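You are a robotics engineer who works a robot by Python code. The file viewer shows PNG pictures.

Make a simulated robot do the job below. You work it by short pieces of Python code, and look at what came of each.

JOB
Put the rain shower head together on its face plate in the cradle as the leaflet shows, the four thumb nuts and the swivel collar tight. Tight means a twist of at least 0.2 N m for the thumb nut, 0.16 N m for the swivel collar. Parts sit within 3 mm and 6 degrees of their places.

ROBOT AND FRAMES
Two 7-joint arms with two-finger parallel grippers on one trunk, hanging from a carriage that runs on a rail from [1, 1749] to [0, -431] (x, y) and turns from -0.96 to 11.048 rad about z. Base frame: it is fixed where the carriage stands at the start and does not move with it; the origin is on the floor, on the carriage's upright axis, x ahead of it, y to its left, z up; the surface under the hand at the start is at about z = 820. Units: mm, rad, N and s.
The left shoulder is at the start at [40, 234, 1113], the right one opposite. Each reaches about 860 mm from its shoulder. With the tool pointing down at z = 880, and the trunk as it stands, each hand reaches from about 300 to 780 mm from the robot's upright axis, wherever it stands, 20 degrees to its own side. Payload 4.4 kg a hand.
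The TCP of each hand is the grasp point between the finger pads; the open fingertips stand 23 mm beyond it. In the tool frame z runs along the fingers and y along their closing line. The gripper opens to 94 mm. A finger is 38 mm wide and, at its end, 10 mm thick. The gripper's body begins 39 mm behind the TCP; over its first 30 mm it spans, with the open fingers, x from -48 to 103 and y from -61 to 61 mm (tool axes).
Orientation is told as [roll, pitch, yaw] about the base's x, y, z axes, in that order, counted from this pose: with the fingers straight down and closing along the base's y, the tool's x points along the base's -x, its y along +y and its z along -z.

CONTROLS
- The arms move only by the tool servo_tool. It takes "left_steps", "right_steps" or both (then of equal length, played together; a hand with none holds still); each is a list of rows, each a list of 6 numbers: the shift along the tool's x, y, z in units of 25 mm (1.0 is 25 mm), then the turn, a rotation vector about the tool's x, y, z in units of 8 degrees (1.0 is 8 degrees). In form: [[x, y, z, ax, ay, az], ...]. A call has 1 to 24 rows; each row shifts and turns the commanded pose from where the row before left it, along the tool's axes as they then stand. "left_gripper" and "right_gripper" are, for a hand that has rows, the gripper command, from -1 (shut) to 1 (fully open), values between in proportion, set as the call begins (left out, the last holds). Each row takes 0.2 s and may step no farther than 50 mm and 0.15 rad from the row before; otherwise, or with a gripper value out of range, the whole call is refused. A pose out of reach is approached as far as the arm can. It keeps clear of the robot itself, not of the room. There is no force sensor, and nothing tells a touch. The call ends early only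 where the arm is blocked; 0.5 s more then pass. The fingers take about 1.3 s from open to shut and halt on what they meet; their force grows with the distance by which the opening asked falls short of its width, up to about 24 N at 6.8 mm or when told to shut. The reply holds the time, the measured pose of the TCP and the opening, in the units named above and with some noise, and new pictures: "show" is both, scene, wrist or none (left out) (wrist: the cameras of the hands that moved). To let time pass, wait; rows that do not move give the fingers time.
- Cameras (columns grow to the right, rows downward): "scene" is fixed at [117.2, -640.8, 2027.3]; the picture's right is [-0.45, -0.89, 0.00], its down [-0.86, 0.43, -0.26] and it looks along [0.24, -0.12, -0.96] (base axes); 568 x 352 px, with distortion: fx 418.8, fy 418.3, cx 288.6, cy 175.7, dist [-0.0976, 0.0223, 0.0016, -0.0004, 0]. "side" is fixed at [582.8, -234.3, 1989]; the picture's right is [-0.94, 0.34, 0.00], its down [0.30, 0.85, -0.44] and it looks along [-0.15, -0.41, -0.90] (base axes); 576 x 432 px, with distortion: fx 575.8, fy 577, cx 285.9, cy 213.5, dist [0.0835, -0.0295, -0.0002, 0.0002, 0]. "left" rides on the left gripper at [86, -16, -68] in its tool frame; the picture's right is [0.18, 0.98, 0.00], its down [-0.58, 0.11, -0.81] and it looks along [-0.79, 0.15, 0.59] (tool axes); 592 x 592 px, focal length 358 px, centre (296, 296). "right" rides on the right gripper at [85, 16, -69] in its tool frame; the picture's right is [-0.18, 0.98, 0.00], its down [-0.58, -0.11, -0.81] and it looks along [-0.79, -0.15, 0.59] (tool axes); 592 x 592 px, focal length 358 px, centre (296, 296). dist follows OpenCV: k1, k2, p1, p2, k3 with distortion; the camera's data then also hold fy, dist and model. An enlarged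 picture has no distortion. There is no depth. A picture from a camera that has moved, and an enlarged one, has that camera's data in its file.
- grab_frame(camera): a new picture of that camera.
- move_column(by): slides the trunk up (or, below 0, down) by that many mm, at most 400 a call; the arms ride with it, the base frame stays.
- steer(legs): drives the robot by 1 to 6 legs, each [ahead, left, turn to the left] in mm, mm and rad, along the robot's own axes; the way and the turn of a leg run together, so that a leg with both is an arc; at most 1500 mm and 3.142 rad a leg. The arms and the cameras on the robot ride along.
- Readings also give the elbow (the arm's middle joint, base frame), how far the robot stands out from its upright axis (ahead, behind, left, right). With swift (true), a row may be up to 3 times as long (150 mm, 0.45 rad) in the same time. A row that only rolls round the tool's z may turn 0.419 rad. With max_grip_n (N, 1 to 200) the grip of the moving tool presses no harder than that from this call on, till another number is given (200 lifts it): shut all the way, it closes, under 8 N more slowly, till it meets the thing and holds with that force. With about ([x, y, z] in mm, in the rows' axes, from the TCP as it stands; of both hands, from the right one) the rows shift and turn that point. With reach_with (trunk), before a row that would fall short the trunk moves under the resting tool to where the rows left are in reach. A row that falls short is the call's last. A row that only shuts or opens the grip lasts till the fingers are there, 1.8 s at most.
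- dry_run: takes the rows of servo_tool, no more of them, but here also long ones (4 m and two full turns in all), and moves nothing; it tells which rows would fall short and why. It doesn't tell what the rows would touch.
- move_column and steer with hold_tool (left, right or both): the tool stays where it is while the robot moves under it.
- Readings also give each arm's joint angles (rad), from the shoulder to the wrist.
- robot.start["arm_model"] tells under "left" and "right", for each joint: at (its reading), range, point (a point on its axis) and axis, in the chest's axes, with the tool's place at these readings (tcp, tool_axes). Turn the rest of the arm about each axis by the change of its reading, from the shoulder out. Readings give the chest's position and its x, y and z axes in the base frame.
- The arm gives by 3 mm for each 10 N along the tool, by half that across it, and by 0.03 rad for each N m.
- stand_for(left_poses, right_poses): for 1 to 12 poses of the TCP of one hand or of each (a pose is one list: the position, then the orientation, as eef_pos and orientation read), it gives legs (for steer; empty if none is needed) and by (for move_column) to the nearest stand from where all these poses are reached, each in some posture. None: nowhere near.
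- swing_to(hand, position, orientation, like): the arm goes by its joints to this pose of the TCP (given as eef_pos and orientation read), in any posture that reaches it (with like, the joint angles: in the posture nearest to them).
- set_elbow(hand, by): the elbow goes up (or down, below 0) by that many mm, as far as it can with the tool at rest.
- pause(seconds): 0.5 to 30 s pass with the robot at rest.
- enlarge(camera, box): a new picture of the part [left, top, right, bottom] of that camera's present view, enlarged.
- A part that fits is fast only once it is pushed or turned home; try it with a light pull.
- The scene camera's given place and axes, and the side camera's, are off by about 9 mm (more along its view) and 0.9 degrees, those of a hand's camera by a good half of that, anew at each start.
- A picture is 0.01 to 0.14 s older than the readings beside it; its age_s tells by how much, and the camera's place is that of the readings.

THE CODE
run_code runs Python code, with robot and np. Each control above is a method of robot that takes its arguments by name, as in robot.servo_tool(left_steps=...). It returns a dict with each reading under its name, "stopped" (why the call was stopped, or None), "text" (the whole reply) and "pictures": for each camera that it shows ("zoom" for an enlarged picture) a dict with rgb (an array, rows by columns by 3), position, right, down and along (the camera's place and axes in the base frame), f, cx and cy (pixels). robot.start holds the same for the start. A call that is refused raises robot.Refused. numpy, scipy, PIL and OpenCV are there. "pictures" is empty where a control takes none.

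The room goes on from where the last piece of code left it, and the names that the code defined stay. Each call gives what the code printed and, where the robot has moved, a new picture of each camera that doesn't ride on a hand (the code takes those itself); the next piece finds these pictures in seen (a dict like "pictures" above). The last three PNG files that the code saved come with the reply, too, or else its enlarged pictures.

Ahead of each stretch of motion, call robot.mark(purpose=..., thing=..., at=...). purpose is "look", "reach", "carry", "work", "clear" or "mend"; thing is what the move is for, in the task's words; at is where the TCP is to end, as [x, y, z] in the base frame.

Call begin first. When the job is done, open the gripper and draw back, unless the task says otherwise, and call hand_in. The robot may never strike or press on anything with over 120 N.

Request:
begin()

```text
The code runs in /workdir/runs/start0.
time: 0.0
left_eef_pos: [447.9, -24.1, 1119.6]
left_orientation: [0.001, -0.001, 0.001]
left_grip_width: 94.0
left_joint angles: [1.607, 0.166, -1.129, 1.693, 1.669, -2.011, 1.559]
left_elbow: [411.8, 265.9, 1137.0]
right_eef_pos: [357.3, -389.0, 1150.5]
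right_orientation: [-0.002, -0.001, 0.002]
right_grip_width: 94.1
right_joint angles: [1.957, 1.332, -1.37, 2.098, 1.969, -2.011, 0.866]
right_elbow: [149.0, -588.5, 1162.4]
trunk travel left (down, up): [-250.0, 520.0]
robot x, y, heading: [-0.4, -0.7, 0.0]
stands out: [502.0, 94.0, 336.0, 664.0]
chest position: [-0.2, -0.5, 1112.5]
chest axes: [[1.0, 0.0, 0.0], [0.0, 1.0, 0.0], [0.0, 0.0, 1.0]]
at 0 s; pictures: scene, side
```

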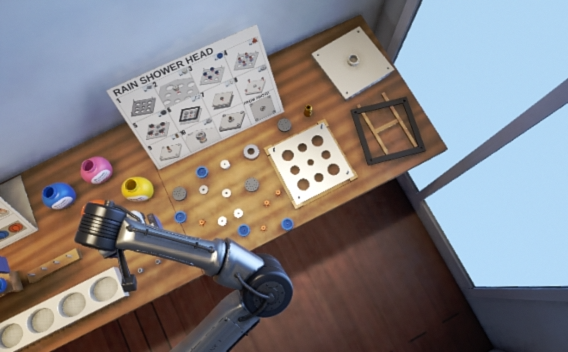

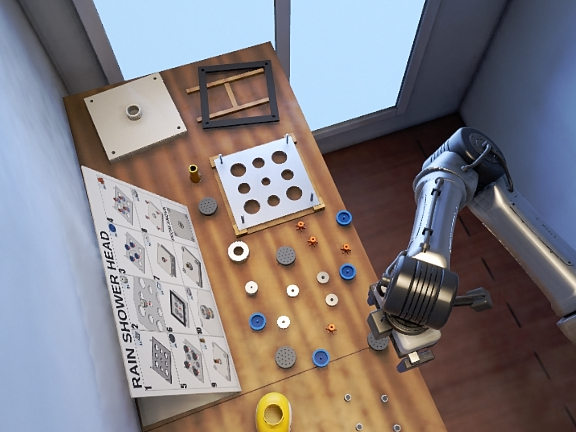

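```python
import numpy as np, cv2
from PIL import Image
print(robot.start.keys())
print(robot.start['arm_model'])
def save(pic,name):
    Image.fromarray(np.asarray(pic['rgb']).astype(np.uint8)).save(name)
r=robot.enlarge(camera='scene',box=[100,20,290,175]); z=r['pictures']['zoom']; print({k:v for k,v in z.items() if k!='rgb'}, z['rgb'].shape); save(z,'a.png')
r=robot.enlarge(camera='side',box=[70,155,250,410]); z=r['pictures']['zoom']; print(z['rgb'].shape); Image.fromarray(z['rgb']).rotate(-90,expand=True).save('b.png')
```

```text
dict_keys(['stopped', 'text', 'time', 'left_eef_pos', 'left_orientation', 'left_grip_width', 'left_joint angles', 'left_elbow', 'right_eef_pos', 'right_orientation', 'right_grip_width', 'right_joint angles', 'right_elbow', 'trunk travel left (down, up)', 'robot x, y, heading', 'stands out', 'chest position', 'chest axes', 'pictures', 'arm_model'])
{'left': {'at': [1.60745, 0.16511, -1.12888, 1.69349, 1.66906, -2.0101, 1.5584], 'range': [[-1.15192, 2.96706], [-0.40143, 2.56563], [-2.56563, 2.56563], [0.03491, 2.51327], [-2.86234, 2.86234], [-2.00713, 2.00713], [-3.00197, 3.00197]], 'point': [[40.0, 161.4, 0.0], [40.0, 234.4, 0.0], [150.7, 252.8, 4.1], [413.3, 268.0, 27.1], [445.6, 175.4, 74.2], [448.1, -24.9, 168.3], [448.1, -24.9, 113.3]], 'axis': [[0.0, -1.0, 0.0], [-0.0366, 0.0, 0.9993], [-0.9857, -0.1643, -0.0361], [0.1033, -0.4219, -0.9007], [-0.0112, 0.905, -0.4252], [-0.9999, -0.0124, -0.0001], [-0.0001, 0.0, 1.0]], 'slides': [False, False, False, False, False, False, False], 'tcp': [448.1, -24.9, 6.3], 'tool_axes': [[-1.0, 0.0, -0.0001], [0.0, 1.0, 0.0], [0.0001, 0.0, -1.0]]}, 'right': {'at': [1.95669, 1.33099, -1.36939, 2.09858, 1.96786, -2.0101, 0.86516], 'range': [[-1.15192, 2.96706], [-0.40143, 2.56563], [-2.56563, 2.56563], [0.03491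, 2.51327], [-2.86234, 2.86234], [-2.00713, 2.00713], [-3.00197, 3.00197]], 'point': [[40.0, -161.4, 0.0], [40.0, -234.3, 0.0], [64.7, -343.5, 10.1], [147.6, -590.9, 50.5], [227.3, -541.5, 105.7], [357.0, -388.7, 199.7], [357.0, -388.8, 144.7]], 'axis': [[0.0, -1.0, 0.0], [0.3764, 0.0, -0.9264], [0.2201, -0.9714, 0.0894], [-0.5489, -0.0475, 0.8346], [0.5858, 0.6903, 0.4246], [0.7622, -0.6473, 0.0009], [0.0002, -0.0012, -1.0]], 'slides': [False, False, False, False, False, False, False], 'tcp': [357.0, -388.9, 37.7], 'tool_axes': [[-1.0, -0.0015, -0.0002], [-0.0015, 1.0, -0.0012], [0.0002, -0.0012, -1.0]]}}
{'position': array([ 117.2, -640.8, 2027.3]), 'right': array([-0.4484, -0.8939,  0.    ]), 'down': array([-0.8623,  0.4325, -0.2633]), 'along': array([ 0.2354, -0.1181, -0.9647]), 'f': 914.1, 'cx': 495.2, 'cy': 352.4, 'age_s': 0.094} (351, 568, 3)
(435, 576, 3)
at 0 s; pictures: a.png, b.png
```

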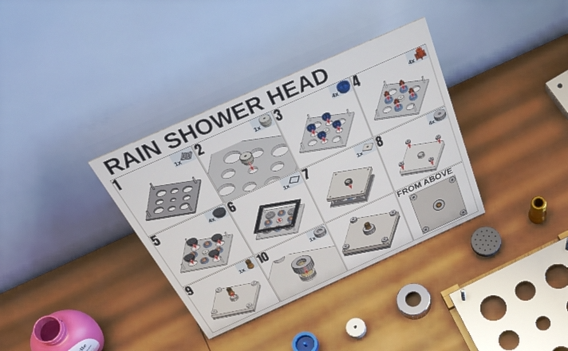

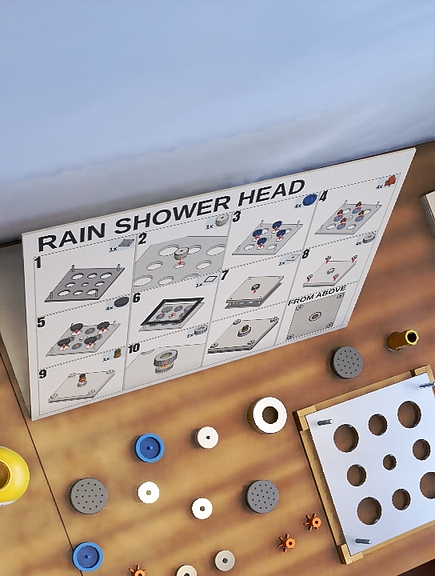

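```python
def zoom(cam,box,name=None,rot=0,scale=1):
    r=robot.enlarge(camera=cam,box=[int(b) for b in box]); z=r['pictures']['zoom']
    if name:
        im=Image.fromarray(z['rgb']).rotate(rot,expand=True)
        if scale!=1: im=im.resize((int(im.width*scale),int(im.height*scale)),Image.BICUBIC)
        im.save(name)
    return z
zoom('side',[95,290,185,400],'a.png',-90,1.6)
zoom('side',[80,170,170,290],'b.png',-90,1.6)
zoom('side',[135,230,245,400],'c.png',-90,1.6)
```

```text
at 0 s; pictures: a.png, b.png, c.png
```

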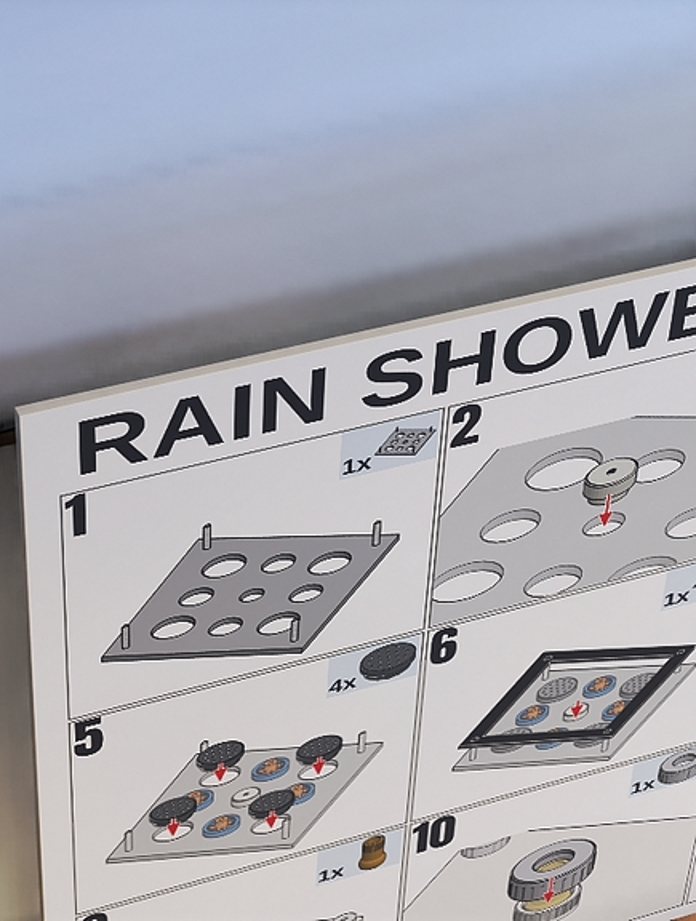

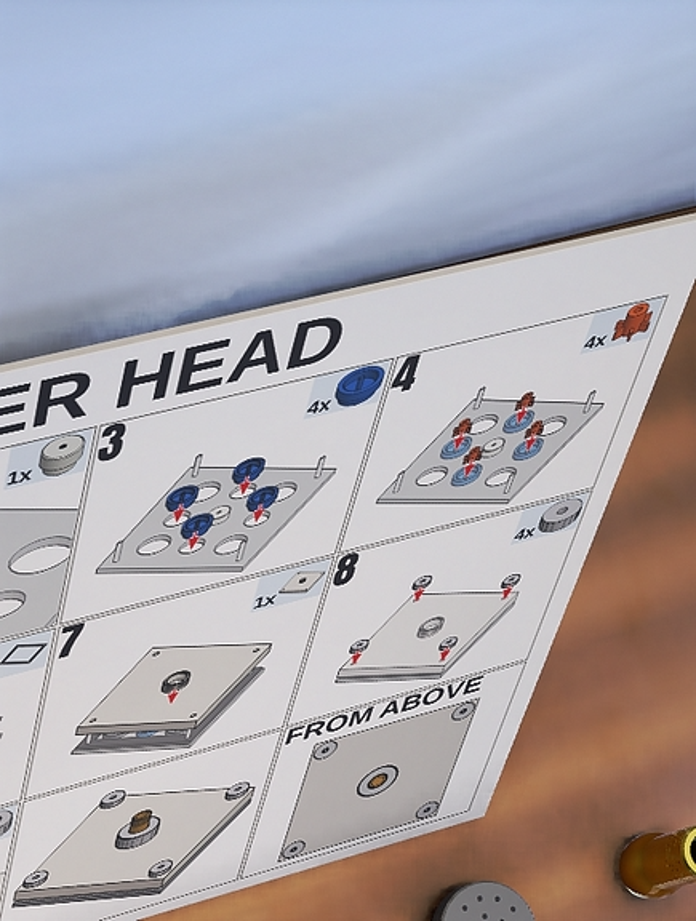

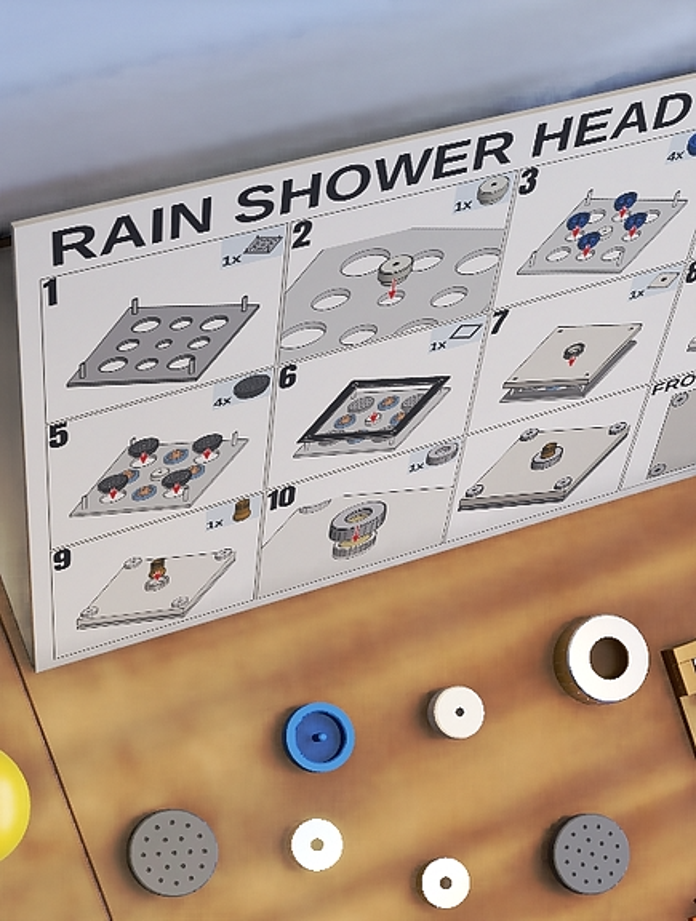

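```python
zoom('side',[220,200,400,380],'a.png',0,2)
zoom('side',[170,120,340,250],'b.png',0,1.8)
zoom('side',[70,45,300,180],'c.png',0,1.8)
```

```text
at 0 s; pictures: a.png, b.png, c.png
```

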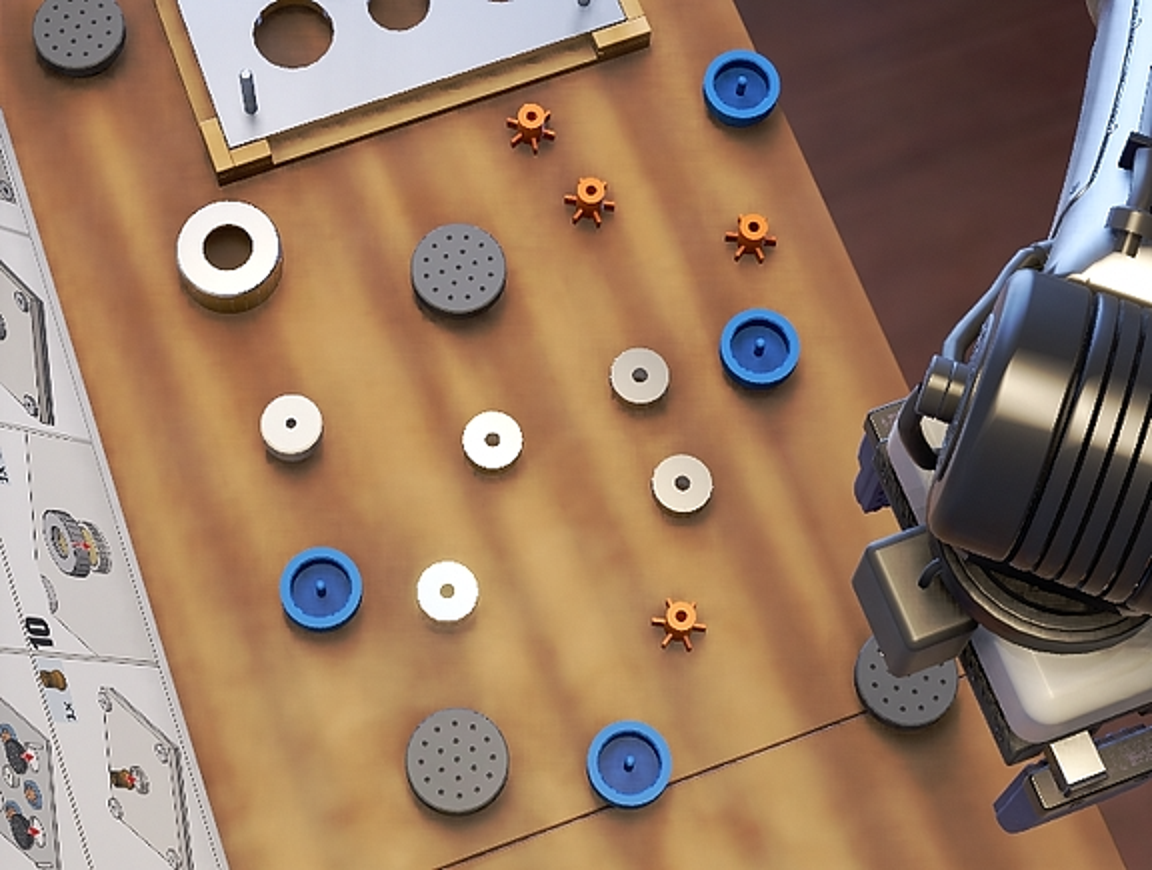

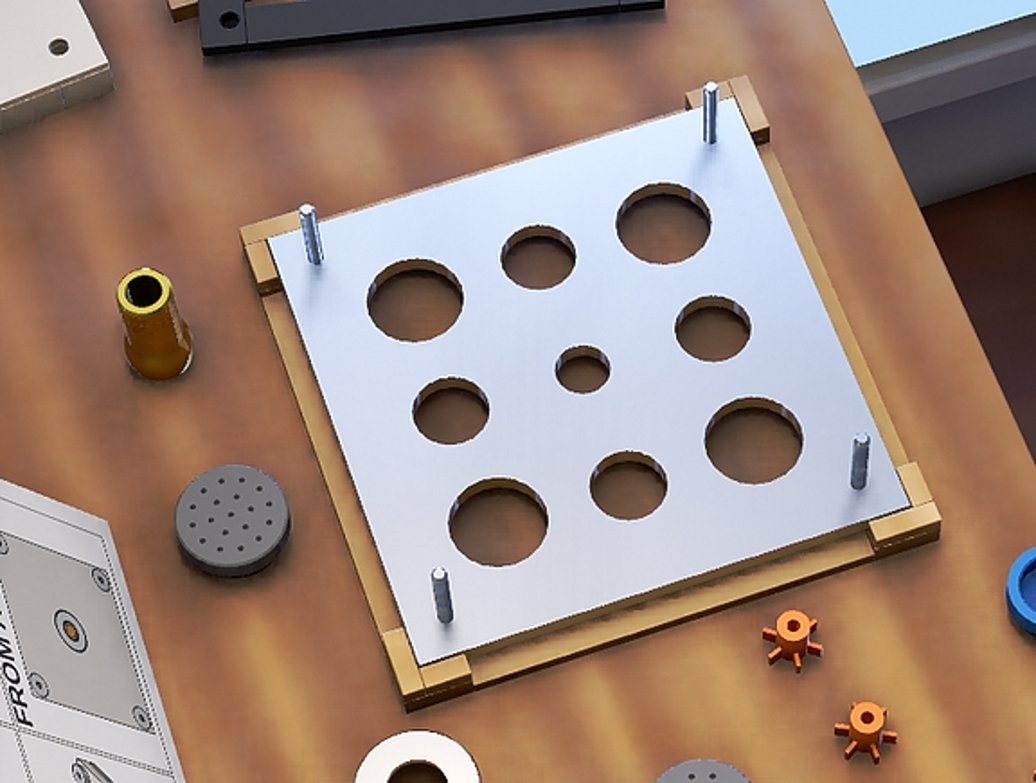

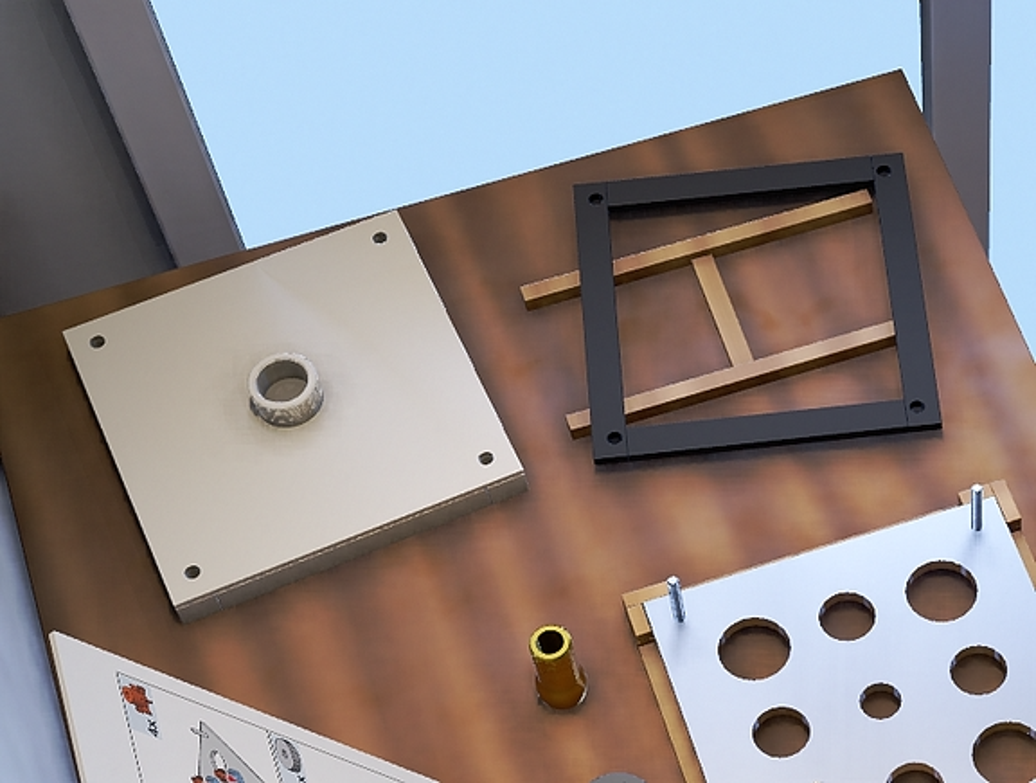

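```python
zoom('scene',[160,135,305,245],'a.png',0,2)
zoom('scene',[255,95,375,215],'b.png',0,2)
zoom('scene',[300,20,440,175],'c.png',0,2)
```

```text
at 0 s; pictures: a.png, b.png, c.png
```

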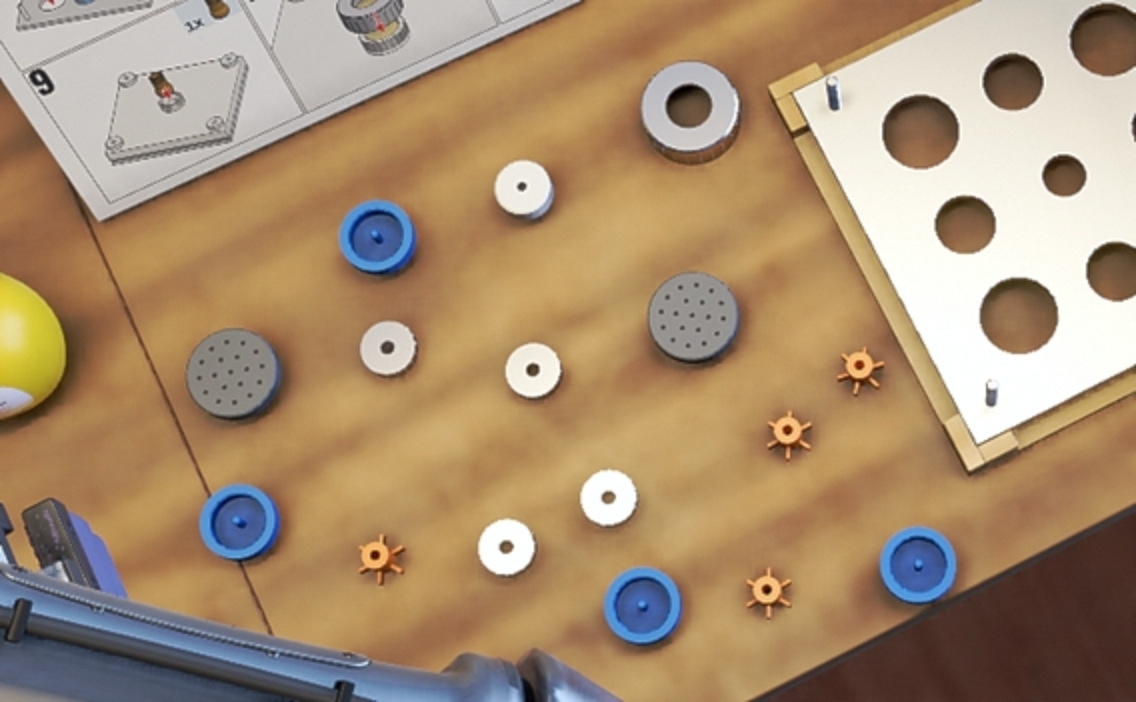

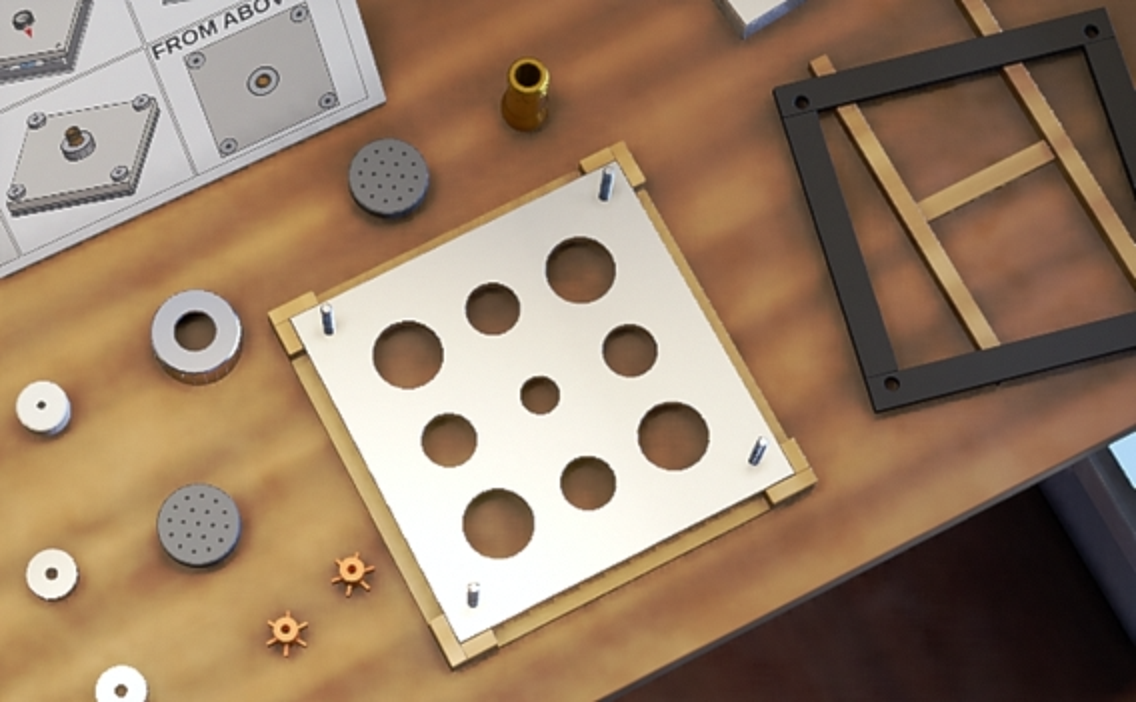

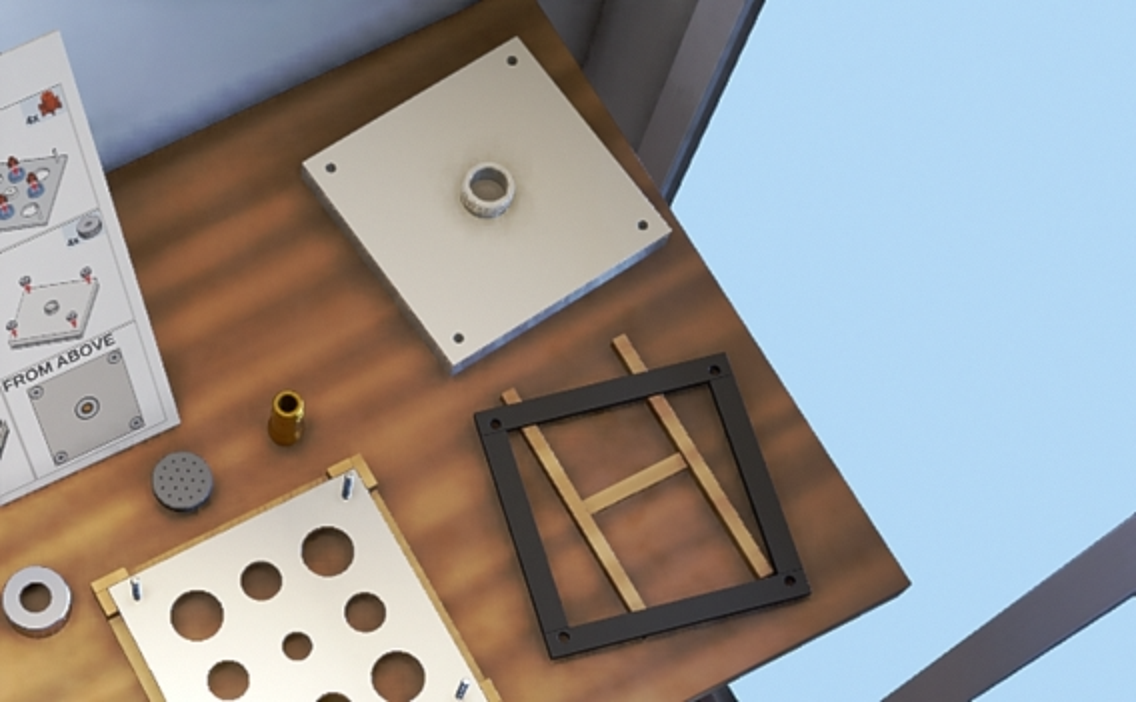

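```python
r=robot.grab_frame(camera='right'); p=r['pictures']['right']; save(p,'a.png'); print({k:v for k,v in p.items() if k!='rgb'})
r=robot.grab_frame(camera='left'); p=r['pictures']['left']; save(p,'b.png'); print({k:v for k,v in p.items() if k!='rgb'})
for c in ['scene','side']:
    print({k:v for k,v in robot.start['pictures'][c].items() if k!='rgb'})
zoom('side',[150,280,230,360],'c.png',-90,1.8)
```

```text
{'position': array([ 271. , -373.2, 1219.3]), 'right': array([1.829e-01, 9.832e-01, 1.000e-04]), 'down': array([ 0.5799, -0.1079,  0.8076]), 'along': array([ 0.794 , -0.1476, -0.5897]), 'f': 357.5, 'cx': 296.0, 'cy': 296.0, 'age_s': 0.098}
{'position': array([ 362. ,  -40.8, 1187.5]), 'right': array([-1.842e-01,  9.829e-01, -3.000e-04]), 'down': array([0.5819, 0.1093, 0.8058]), 'along': array([ 0.7921,  0.1483, -0.5921]), 'f': 357.5, 'cx': 296.0, 'cy': 296.0, 'age_s': 0.113}
{'position': array([ 117.2, -640.8, 2027.3]), 'right': array([-0.4484, -0.8939,  0.    ]), 'down': array([-0.8623,  0.4325, -0.2633]), 'along': array([ 0.2354, -0.1181, -0.9647]), 'f': 418.8, 'cx': 288.6, 'cy': 175.7, 'fy': 418.3, 'dist': array([-0.0976,  0.0223,  0.0016, -0.0004,  0.    ]), 'model': 'radial', 'age_s': 0.094}
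{'position': array([ 582.8, -234.3, 1989. ]), 'right': array([-0.9415,  0.337 ,  0.    ]), 'down': array([ 0.3026,  0.8454, -0.4402]), 'along': array([-0.1483, -0.4145, -0.8979]), 'f': 575.8, 'cx': 285.9, 'cy': 213.5, 'fy': 577.0, 'dist': array([ 0.0835, -0.0295, -0.0002,  0.0002,  0.    ]), 'model': 'radial', 'age_s': 0.11}
at 0 s; pictures: a.png, b.png, c.png
```

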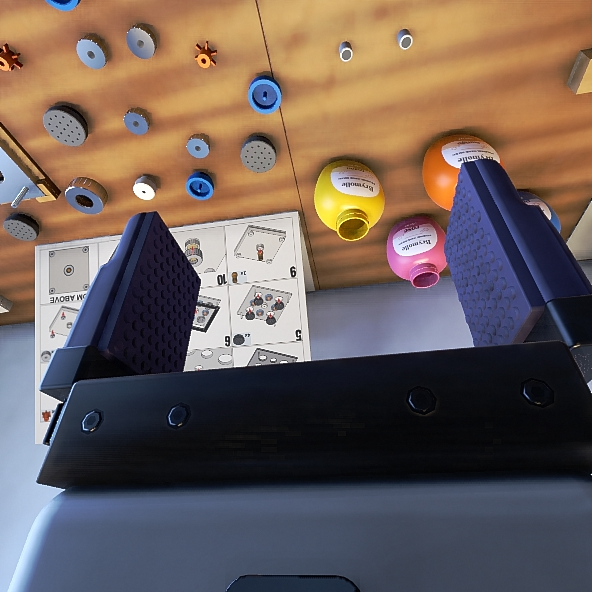

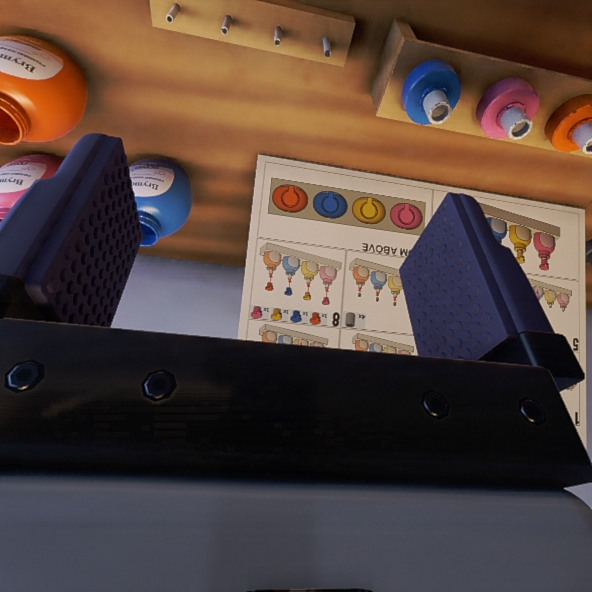

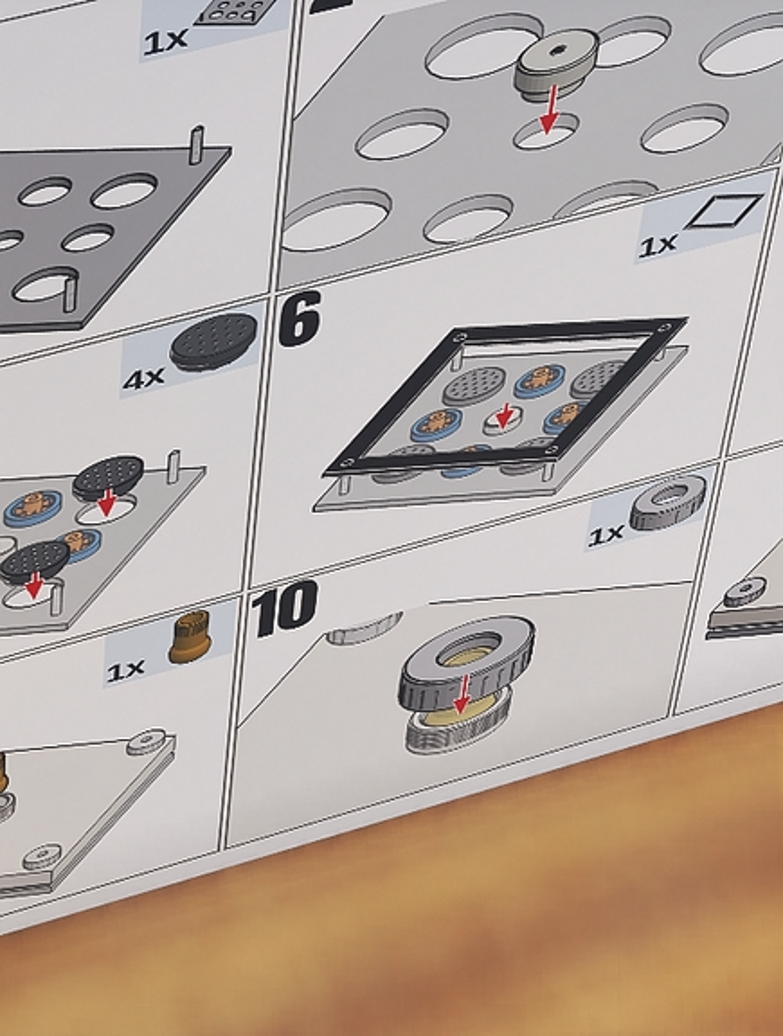

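```python
from scipy.spatial.transform import Rotation as Rot
from scipy.optimize import least_squares
from PIL import ImageDraw
def camR(p): return np.stack([p['right'],p['down'],p['along']],1)
def proj(p,X):
    X=np.asarray(X,float); c=(X-p['position'])@camR(p)
    x=c[...,0]/c[...,2]; y=c[...,1]/c[...,2]
    if 'dist' in p:
        k1,k2,p1,p2,k3=p['dist']; r2=x*x+y*y; k=1+k1*r2+k2*r2**2+k3*r2**3
        x,y=x*k+2*p1*x*y+p2*(r2+2*x*x), y*k+p1*(r2+2*y*y)+2*p2*x*y
    return np.stack([p['f']*x+p['cx'],p.get('fy',p['f'])*y+p['cy']],-1)
def ray(p,u,v):
    x=(u-p['cx'])/p['f']; y=(v-p['cy'])/p.get('fy',p['f'])
    if 'dist' in p:
        x,y=cv2.undistortPoints(np.array([[[x,y]]],float),np.eye(3),np.array(p['dist']))[0,0]
    d=camR(p)@np.array([x,y,1.]); return d/np.linalg.norm(d)
def onz(p,u,v,z):
    d=ray(p,u,v); return p['position']+d*(z-p['position'][2])/d[2]
def tri(obs):
    A=np.zeros((3,3));b=np.zeros(3)
    for p,u,v in obs:
        d=ray(p,u,v); M=np.eye(3)-np.outer(d,d); A+=M;b+=M@p['position']
    X=np.linalg.solve(A,b)
    return X,[np.linalg.norm(np.cross(X-p['position'],ray(p,u,v))) for p,u,v in obs]
def ortho(p,x0,x1,y0,y1,z,s=2):
    # up = +x, left = +y
    xs=x1-(np.arange(int((x1-x0)*s))+.5)/s; ys=y1-(np.arange(int((y1-y0)*s))+.5)/s
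    X,Y=np.meshgrid(xs,ys,indexing='ij'); P=np.stack([X,Y,np.full_like(X,z)],-1)
    uv=proj(p,P).astype(np.float32)
    return cv2.remap(np.asarray(p['rgb']),uv[...,0]-.5,uv[...,1]-.5,cv2.INTER_CUBIC)
def grid(im,x0,x1,y0,y1,s,step=50):
    im=Image.fromarray(im); d=ImageDraw.Draw(im)
    for x in range(int(np.ceil(x0/step))*step,int(x1)+1,step):
        d.line([(0,(x1-x)*s),(12,(x1-x)*s)],fill=(255,0,0)); d.text((14,(x1-x)*s-5),str(x),fill=(255,255,0))
        for y in range(int(np.ceil(y0/step))*step,int(y1)+1,step):
            u,v=(y1-y)*s,(x1-x)*s; d.line([(u-3,v),(u+3,v)],fill=(255,0,0)); d.line([(u,v-3),(u,v+3)],fill=(255,0,0))
    for y in range(int(np.ceil(y0/step))*step,int(y1)+1,step):
        d.text(((y1-y)*s-10,2),str(y),fill=(255,255,0))
    return im
S0=robot.start['pictures']
zs=zoom('side',[40,20,420,400]); zc=zoom('scene',[140,10,460,260])
grid(ortho(zs,200,800,-1300,-350,825,1.3),200,800,-1300,-350,1.3).save('a.png')
grid(ortho(zc,200,800,-1300,-350,825,1.3),200,800,-1300,-350,1.3).save('b.png')
```

```text
at 0 s; pictures: a.png, b.png
```

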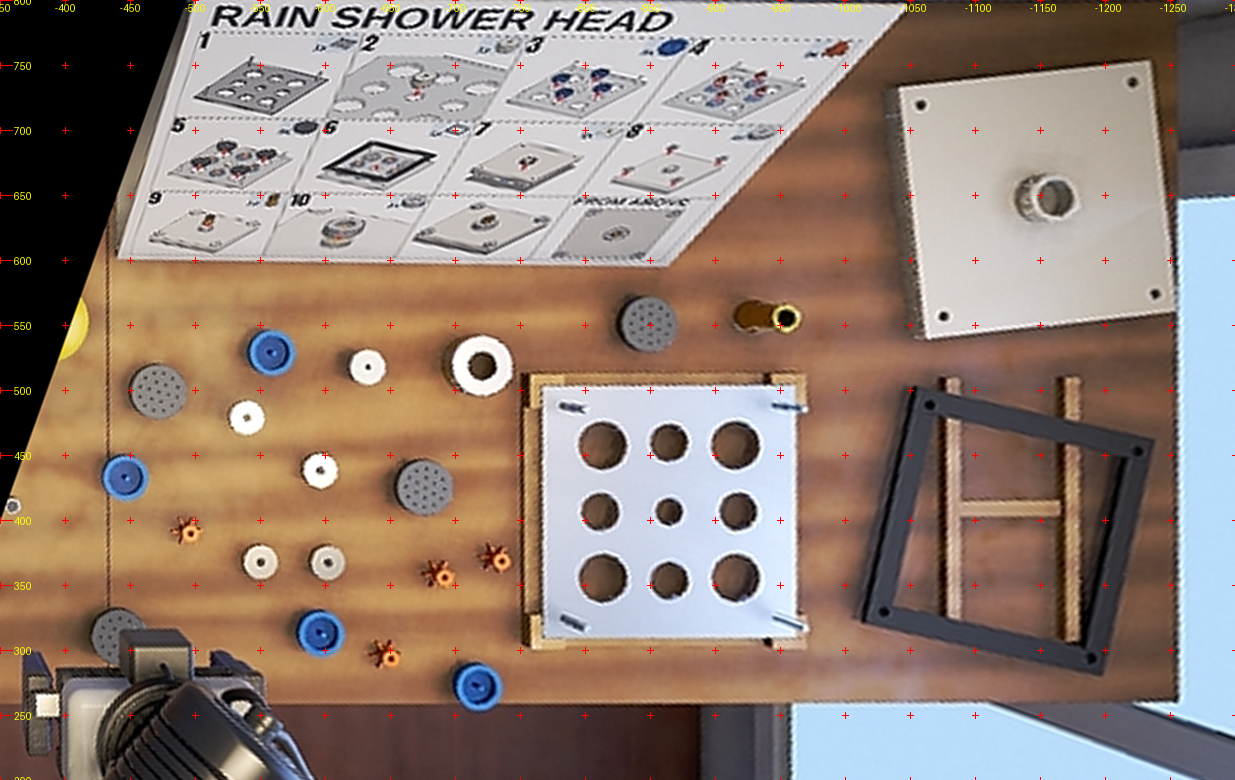

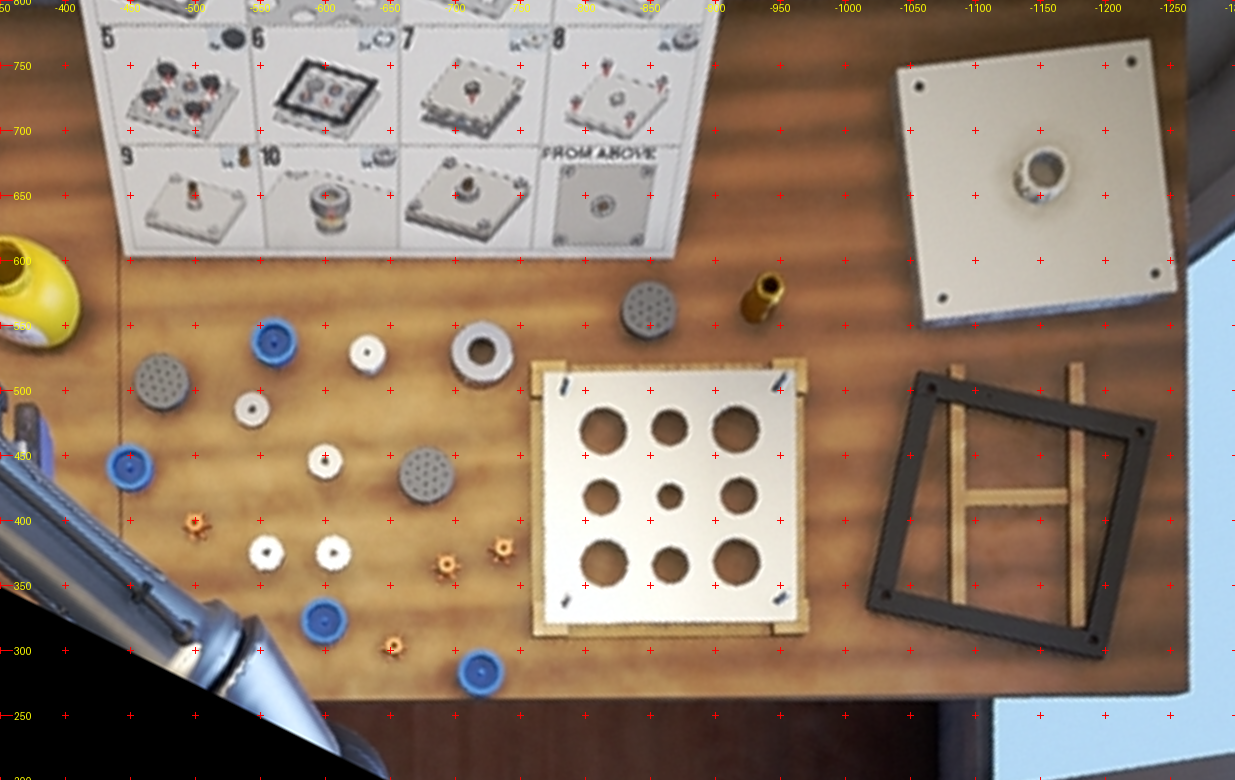

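```python
G={'white':(520,-632,830),'b1':(532,-559,830),'b2':(436,-448,830),'b3':(317,-597,830),'b4':(277,-718,830),
'g1':(502,-473,828),'g2':(429,-677,828),'g3':(555,-850,828),'g4':(314,-442,828),
'o1':(393,-497,832),'o2':(298,-650,832),'o3':(360,-691,832),'o4':(373,-735,832),
'n1':(482,-542,826),'n2':(442,-598,826),'n3':(371,-552,826),'n4':(371,-604,826),
'collar':(523,-720,835),'swivel':(562,-935,845),'hub':(650,-1145,850),'plateC':(412,-864,830)}
def zat(cam,X,half=None,base=None):
    p=base if base is not None else S0[cam]
    u,v=proj(p,X); H,W=p['rgb'].shape[:2]
    hw=half or W/12; hh=hw*H/W
    u=np.clip(u,hw,W-hw); v=np.clip(v,hh,H-hh)
    return zoom(cam,[round(u-hw),round(v-hh),round(u+hw),round(v+hh)])
T0={}
import time
t=time.time()
for k,X in G.items():
    T0[k]={c:zat(c,X) for c in ['side','scene']}
print(time.time()-t, T0['white']['side']['f'],T0['white']['scene']['f'])
def crop(p,X,hw=70,sc=2):
    u,v=proj(p,X); M=np.array([[sc,0,hw*sc-(u-.5)*sc],[0,sc,hw*sc-(v-.5)*sc]],float)
    return cv2.warpAffine(p['rgb'],M,(int(2*hw*sc),int(2*hw*sc)),flags=cv2.INTER_CUBIC)
def sheet(ims,n,name):
    h=max(i.shape[0] for i in ims); w=max(i.shape[1] for i in ims)
    rows=(len(ims)+n-1)//n; out=np.zeros((rows*h,n*w,3),np.uint8)
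    for j,i in enumerate(ims): out[j//n*h:j//n*h+i.shape[0],j%n*w:j%n*w+i.shape[1]]=i
    Image.fromarray(out).save(name)
ks=['white','b4','g3','o4','n4','collar','swivel','hub']
sheet([crop(T0[k]['side'],G[k],90,2) for k in ks],4,'a.png')
sheet([crop(T0[k]['scene'],G[k],72,2.5) for k in ks],4,'b.png')
```

```text
62.07489728927612 3460.6 2469.9
at 0 s; pictures: a.png, b.png
```

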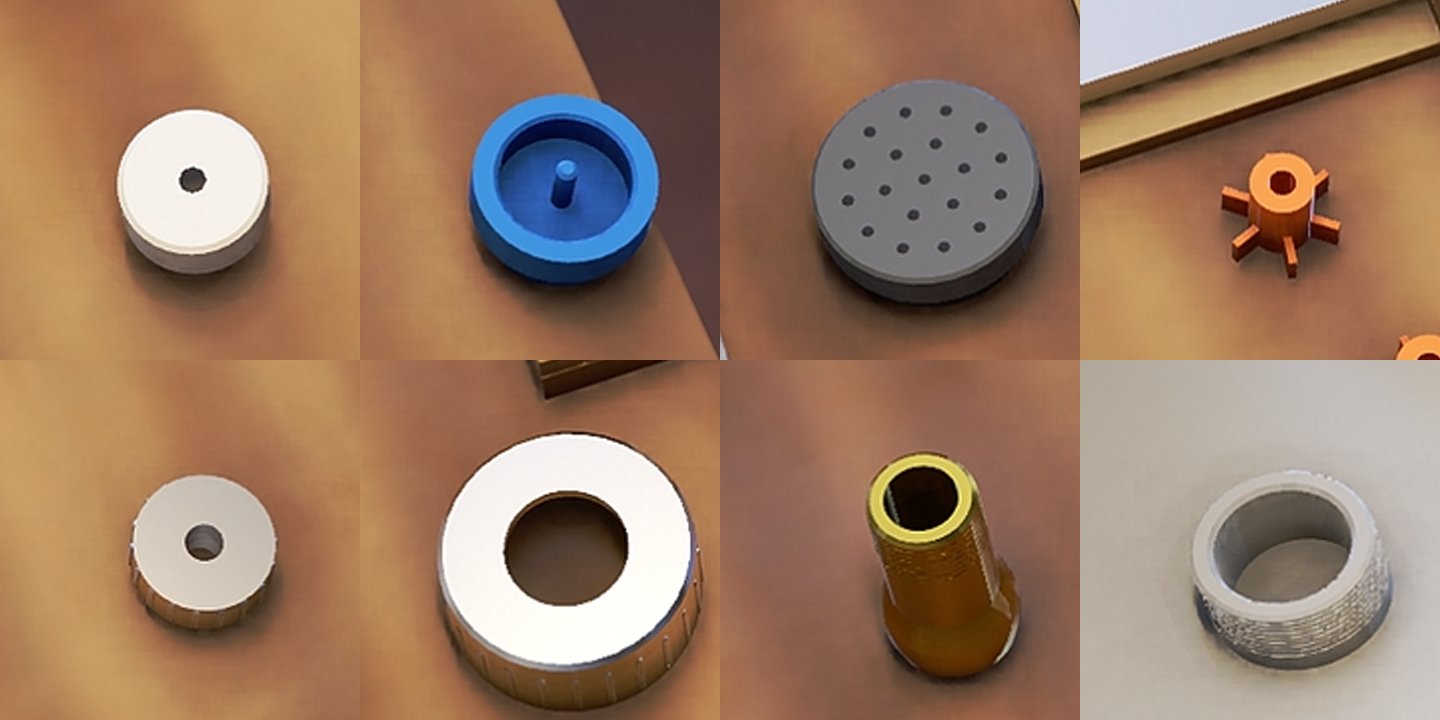

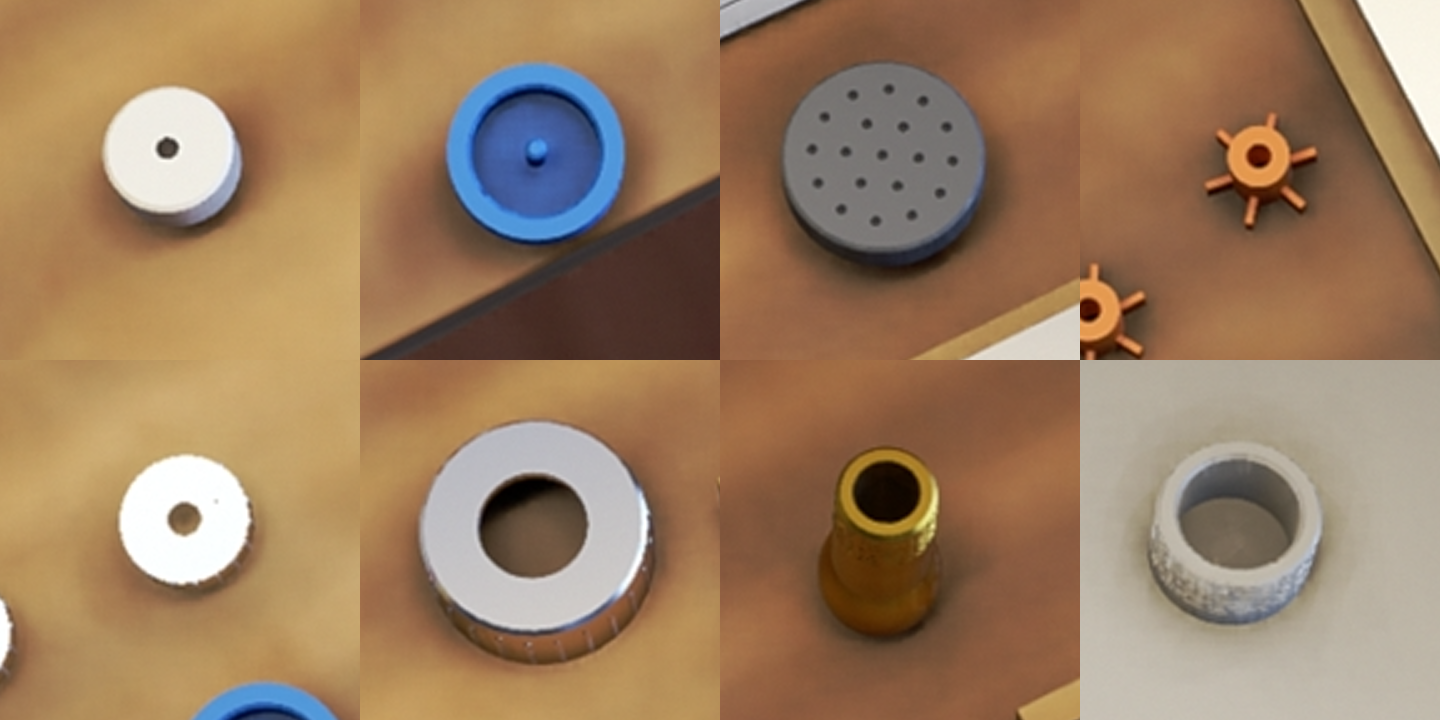

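```python
G2={'pA':(465,-810,830),'pB':(465,-918,830),'pC':(360,-810,830),'pD':(360,-918,830),
'gkA':(493,-1065,830),'gkB':(460,-1225,830),'gkC':(335,-1030,830),'gkD':(300,-1190,830),
'bpA':(725,-1057,830),'bpB':(745,-1220,830),'bpC':(563,-1075,830),'bpD':(582,-1238,830)}
for k,X in G2.items():
    T0[k]={c:zat(c,X) for c in ['side','scene']}
W0=robot.grab_frame(camera='right'); 
W0z=[zoom('right',b) for b in ([0,0,150,150],[130,0,280,150],[0,110,150,260],[140,70,290,220])]
sheet([z['rgb'] for z in W0z],2,'a.png')
ks=['pA','pB','pC','pD']
sheet([T0[k]['side']['rgb'] for k in ks],2,'b.png')
ks=['gkA','gkD','bpA','bpC']
sheet([T0[k]['side']['rgb'] for k in ks],2,'c.png')
```

```text
at 0 s; pictures: a.png, b.png, c.png
```

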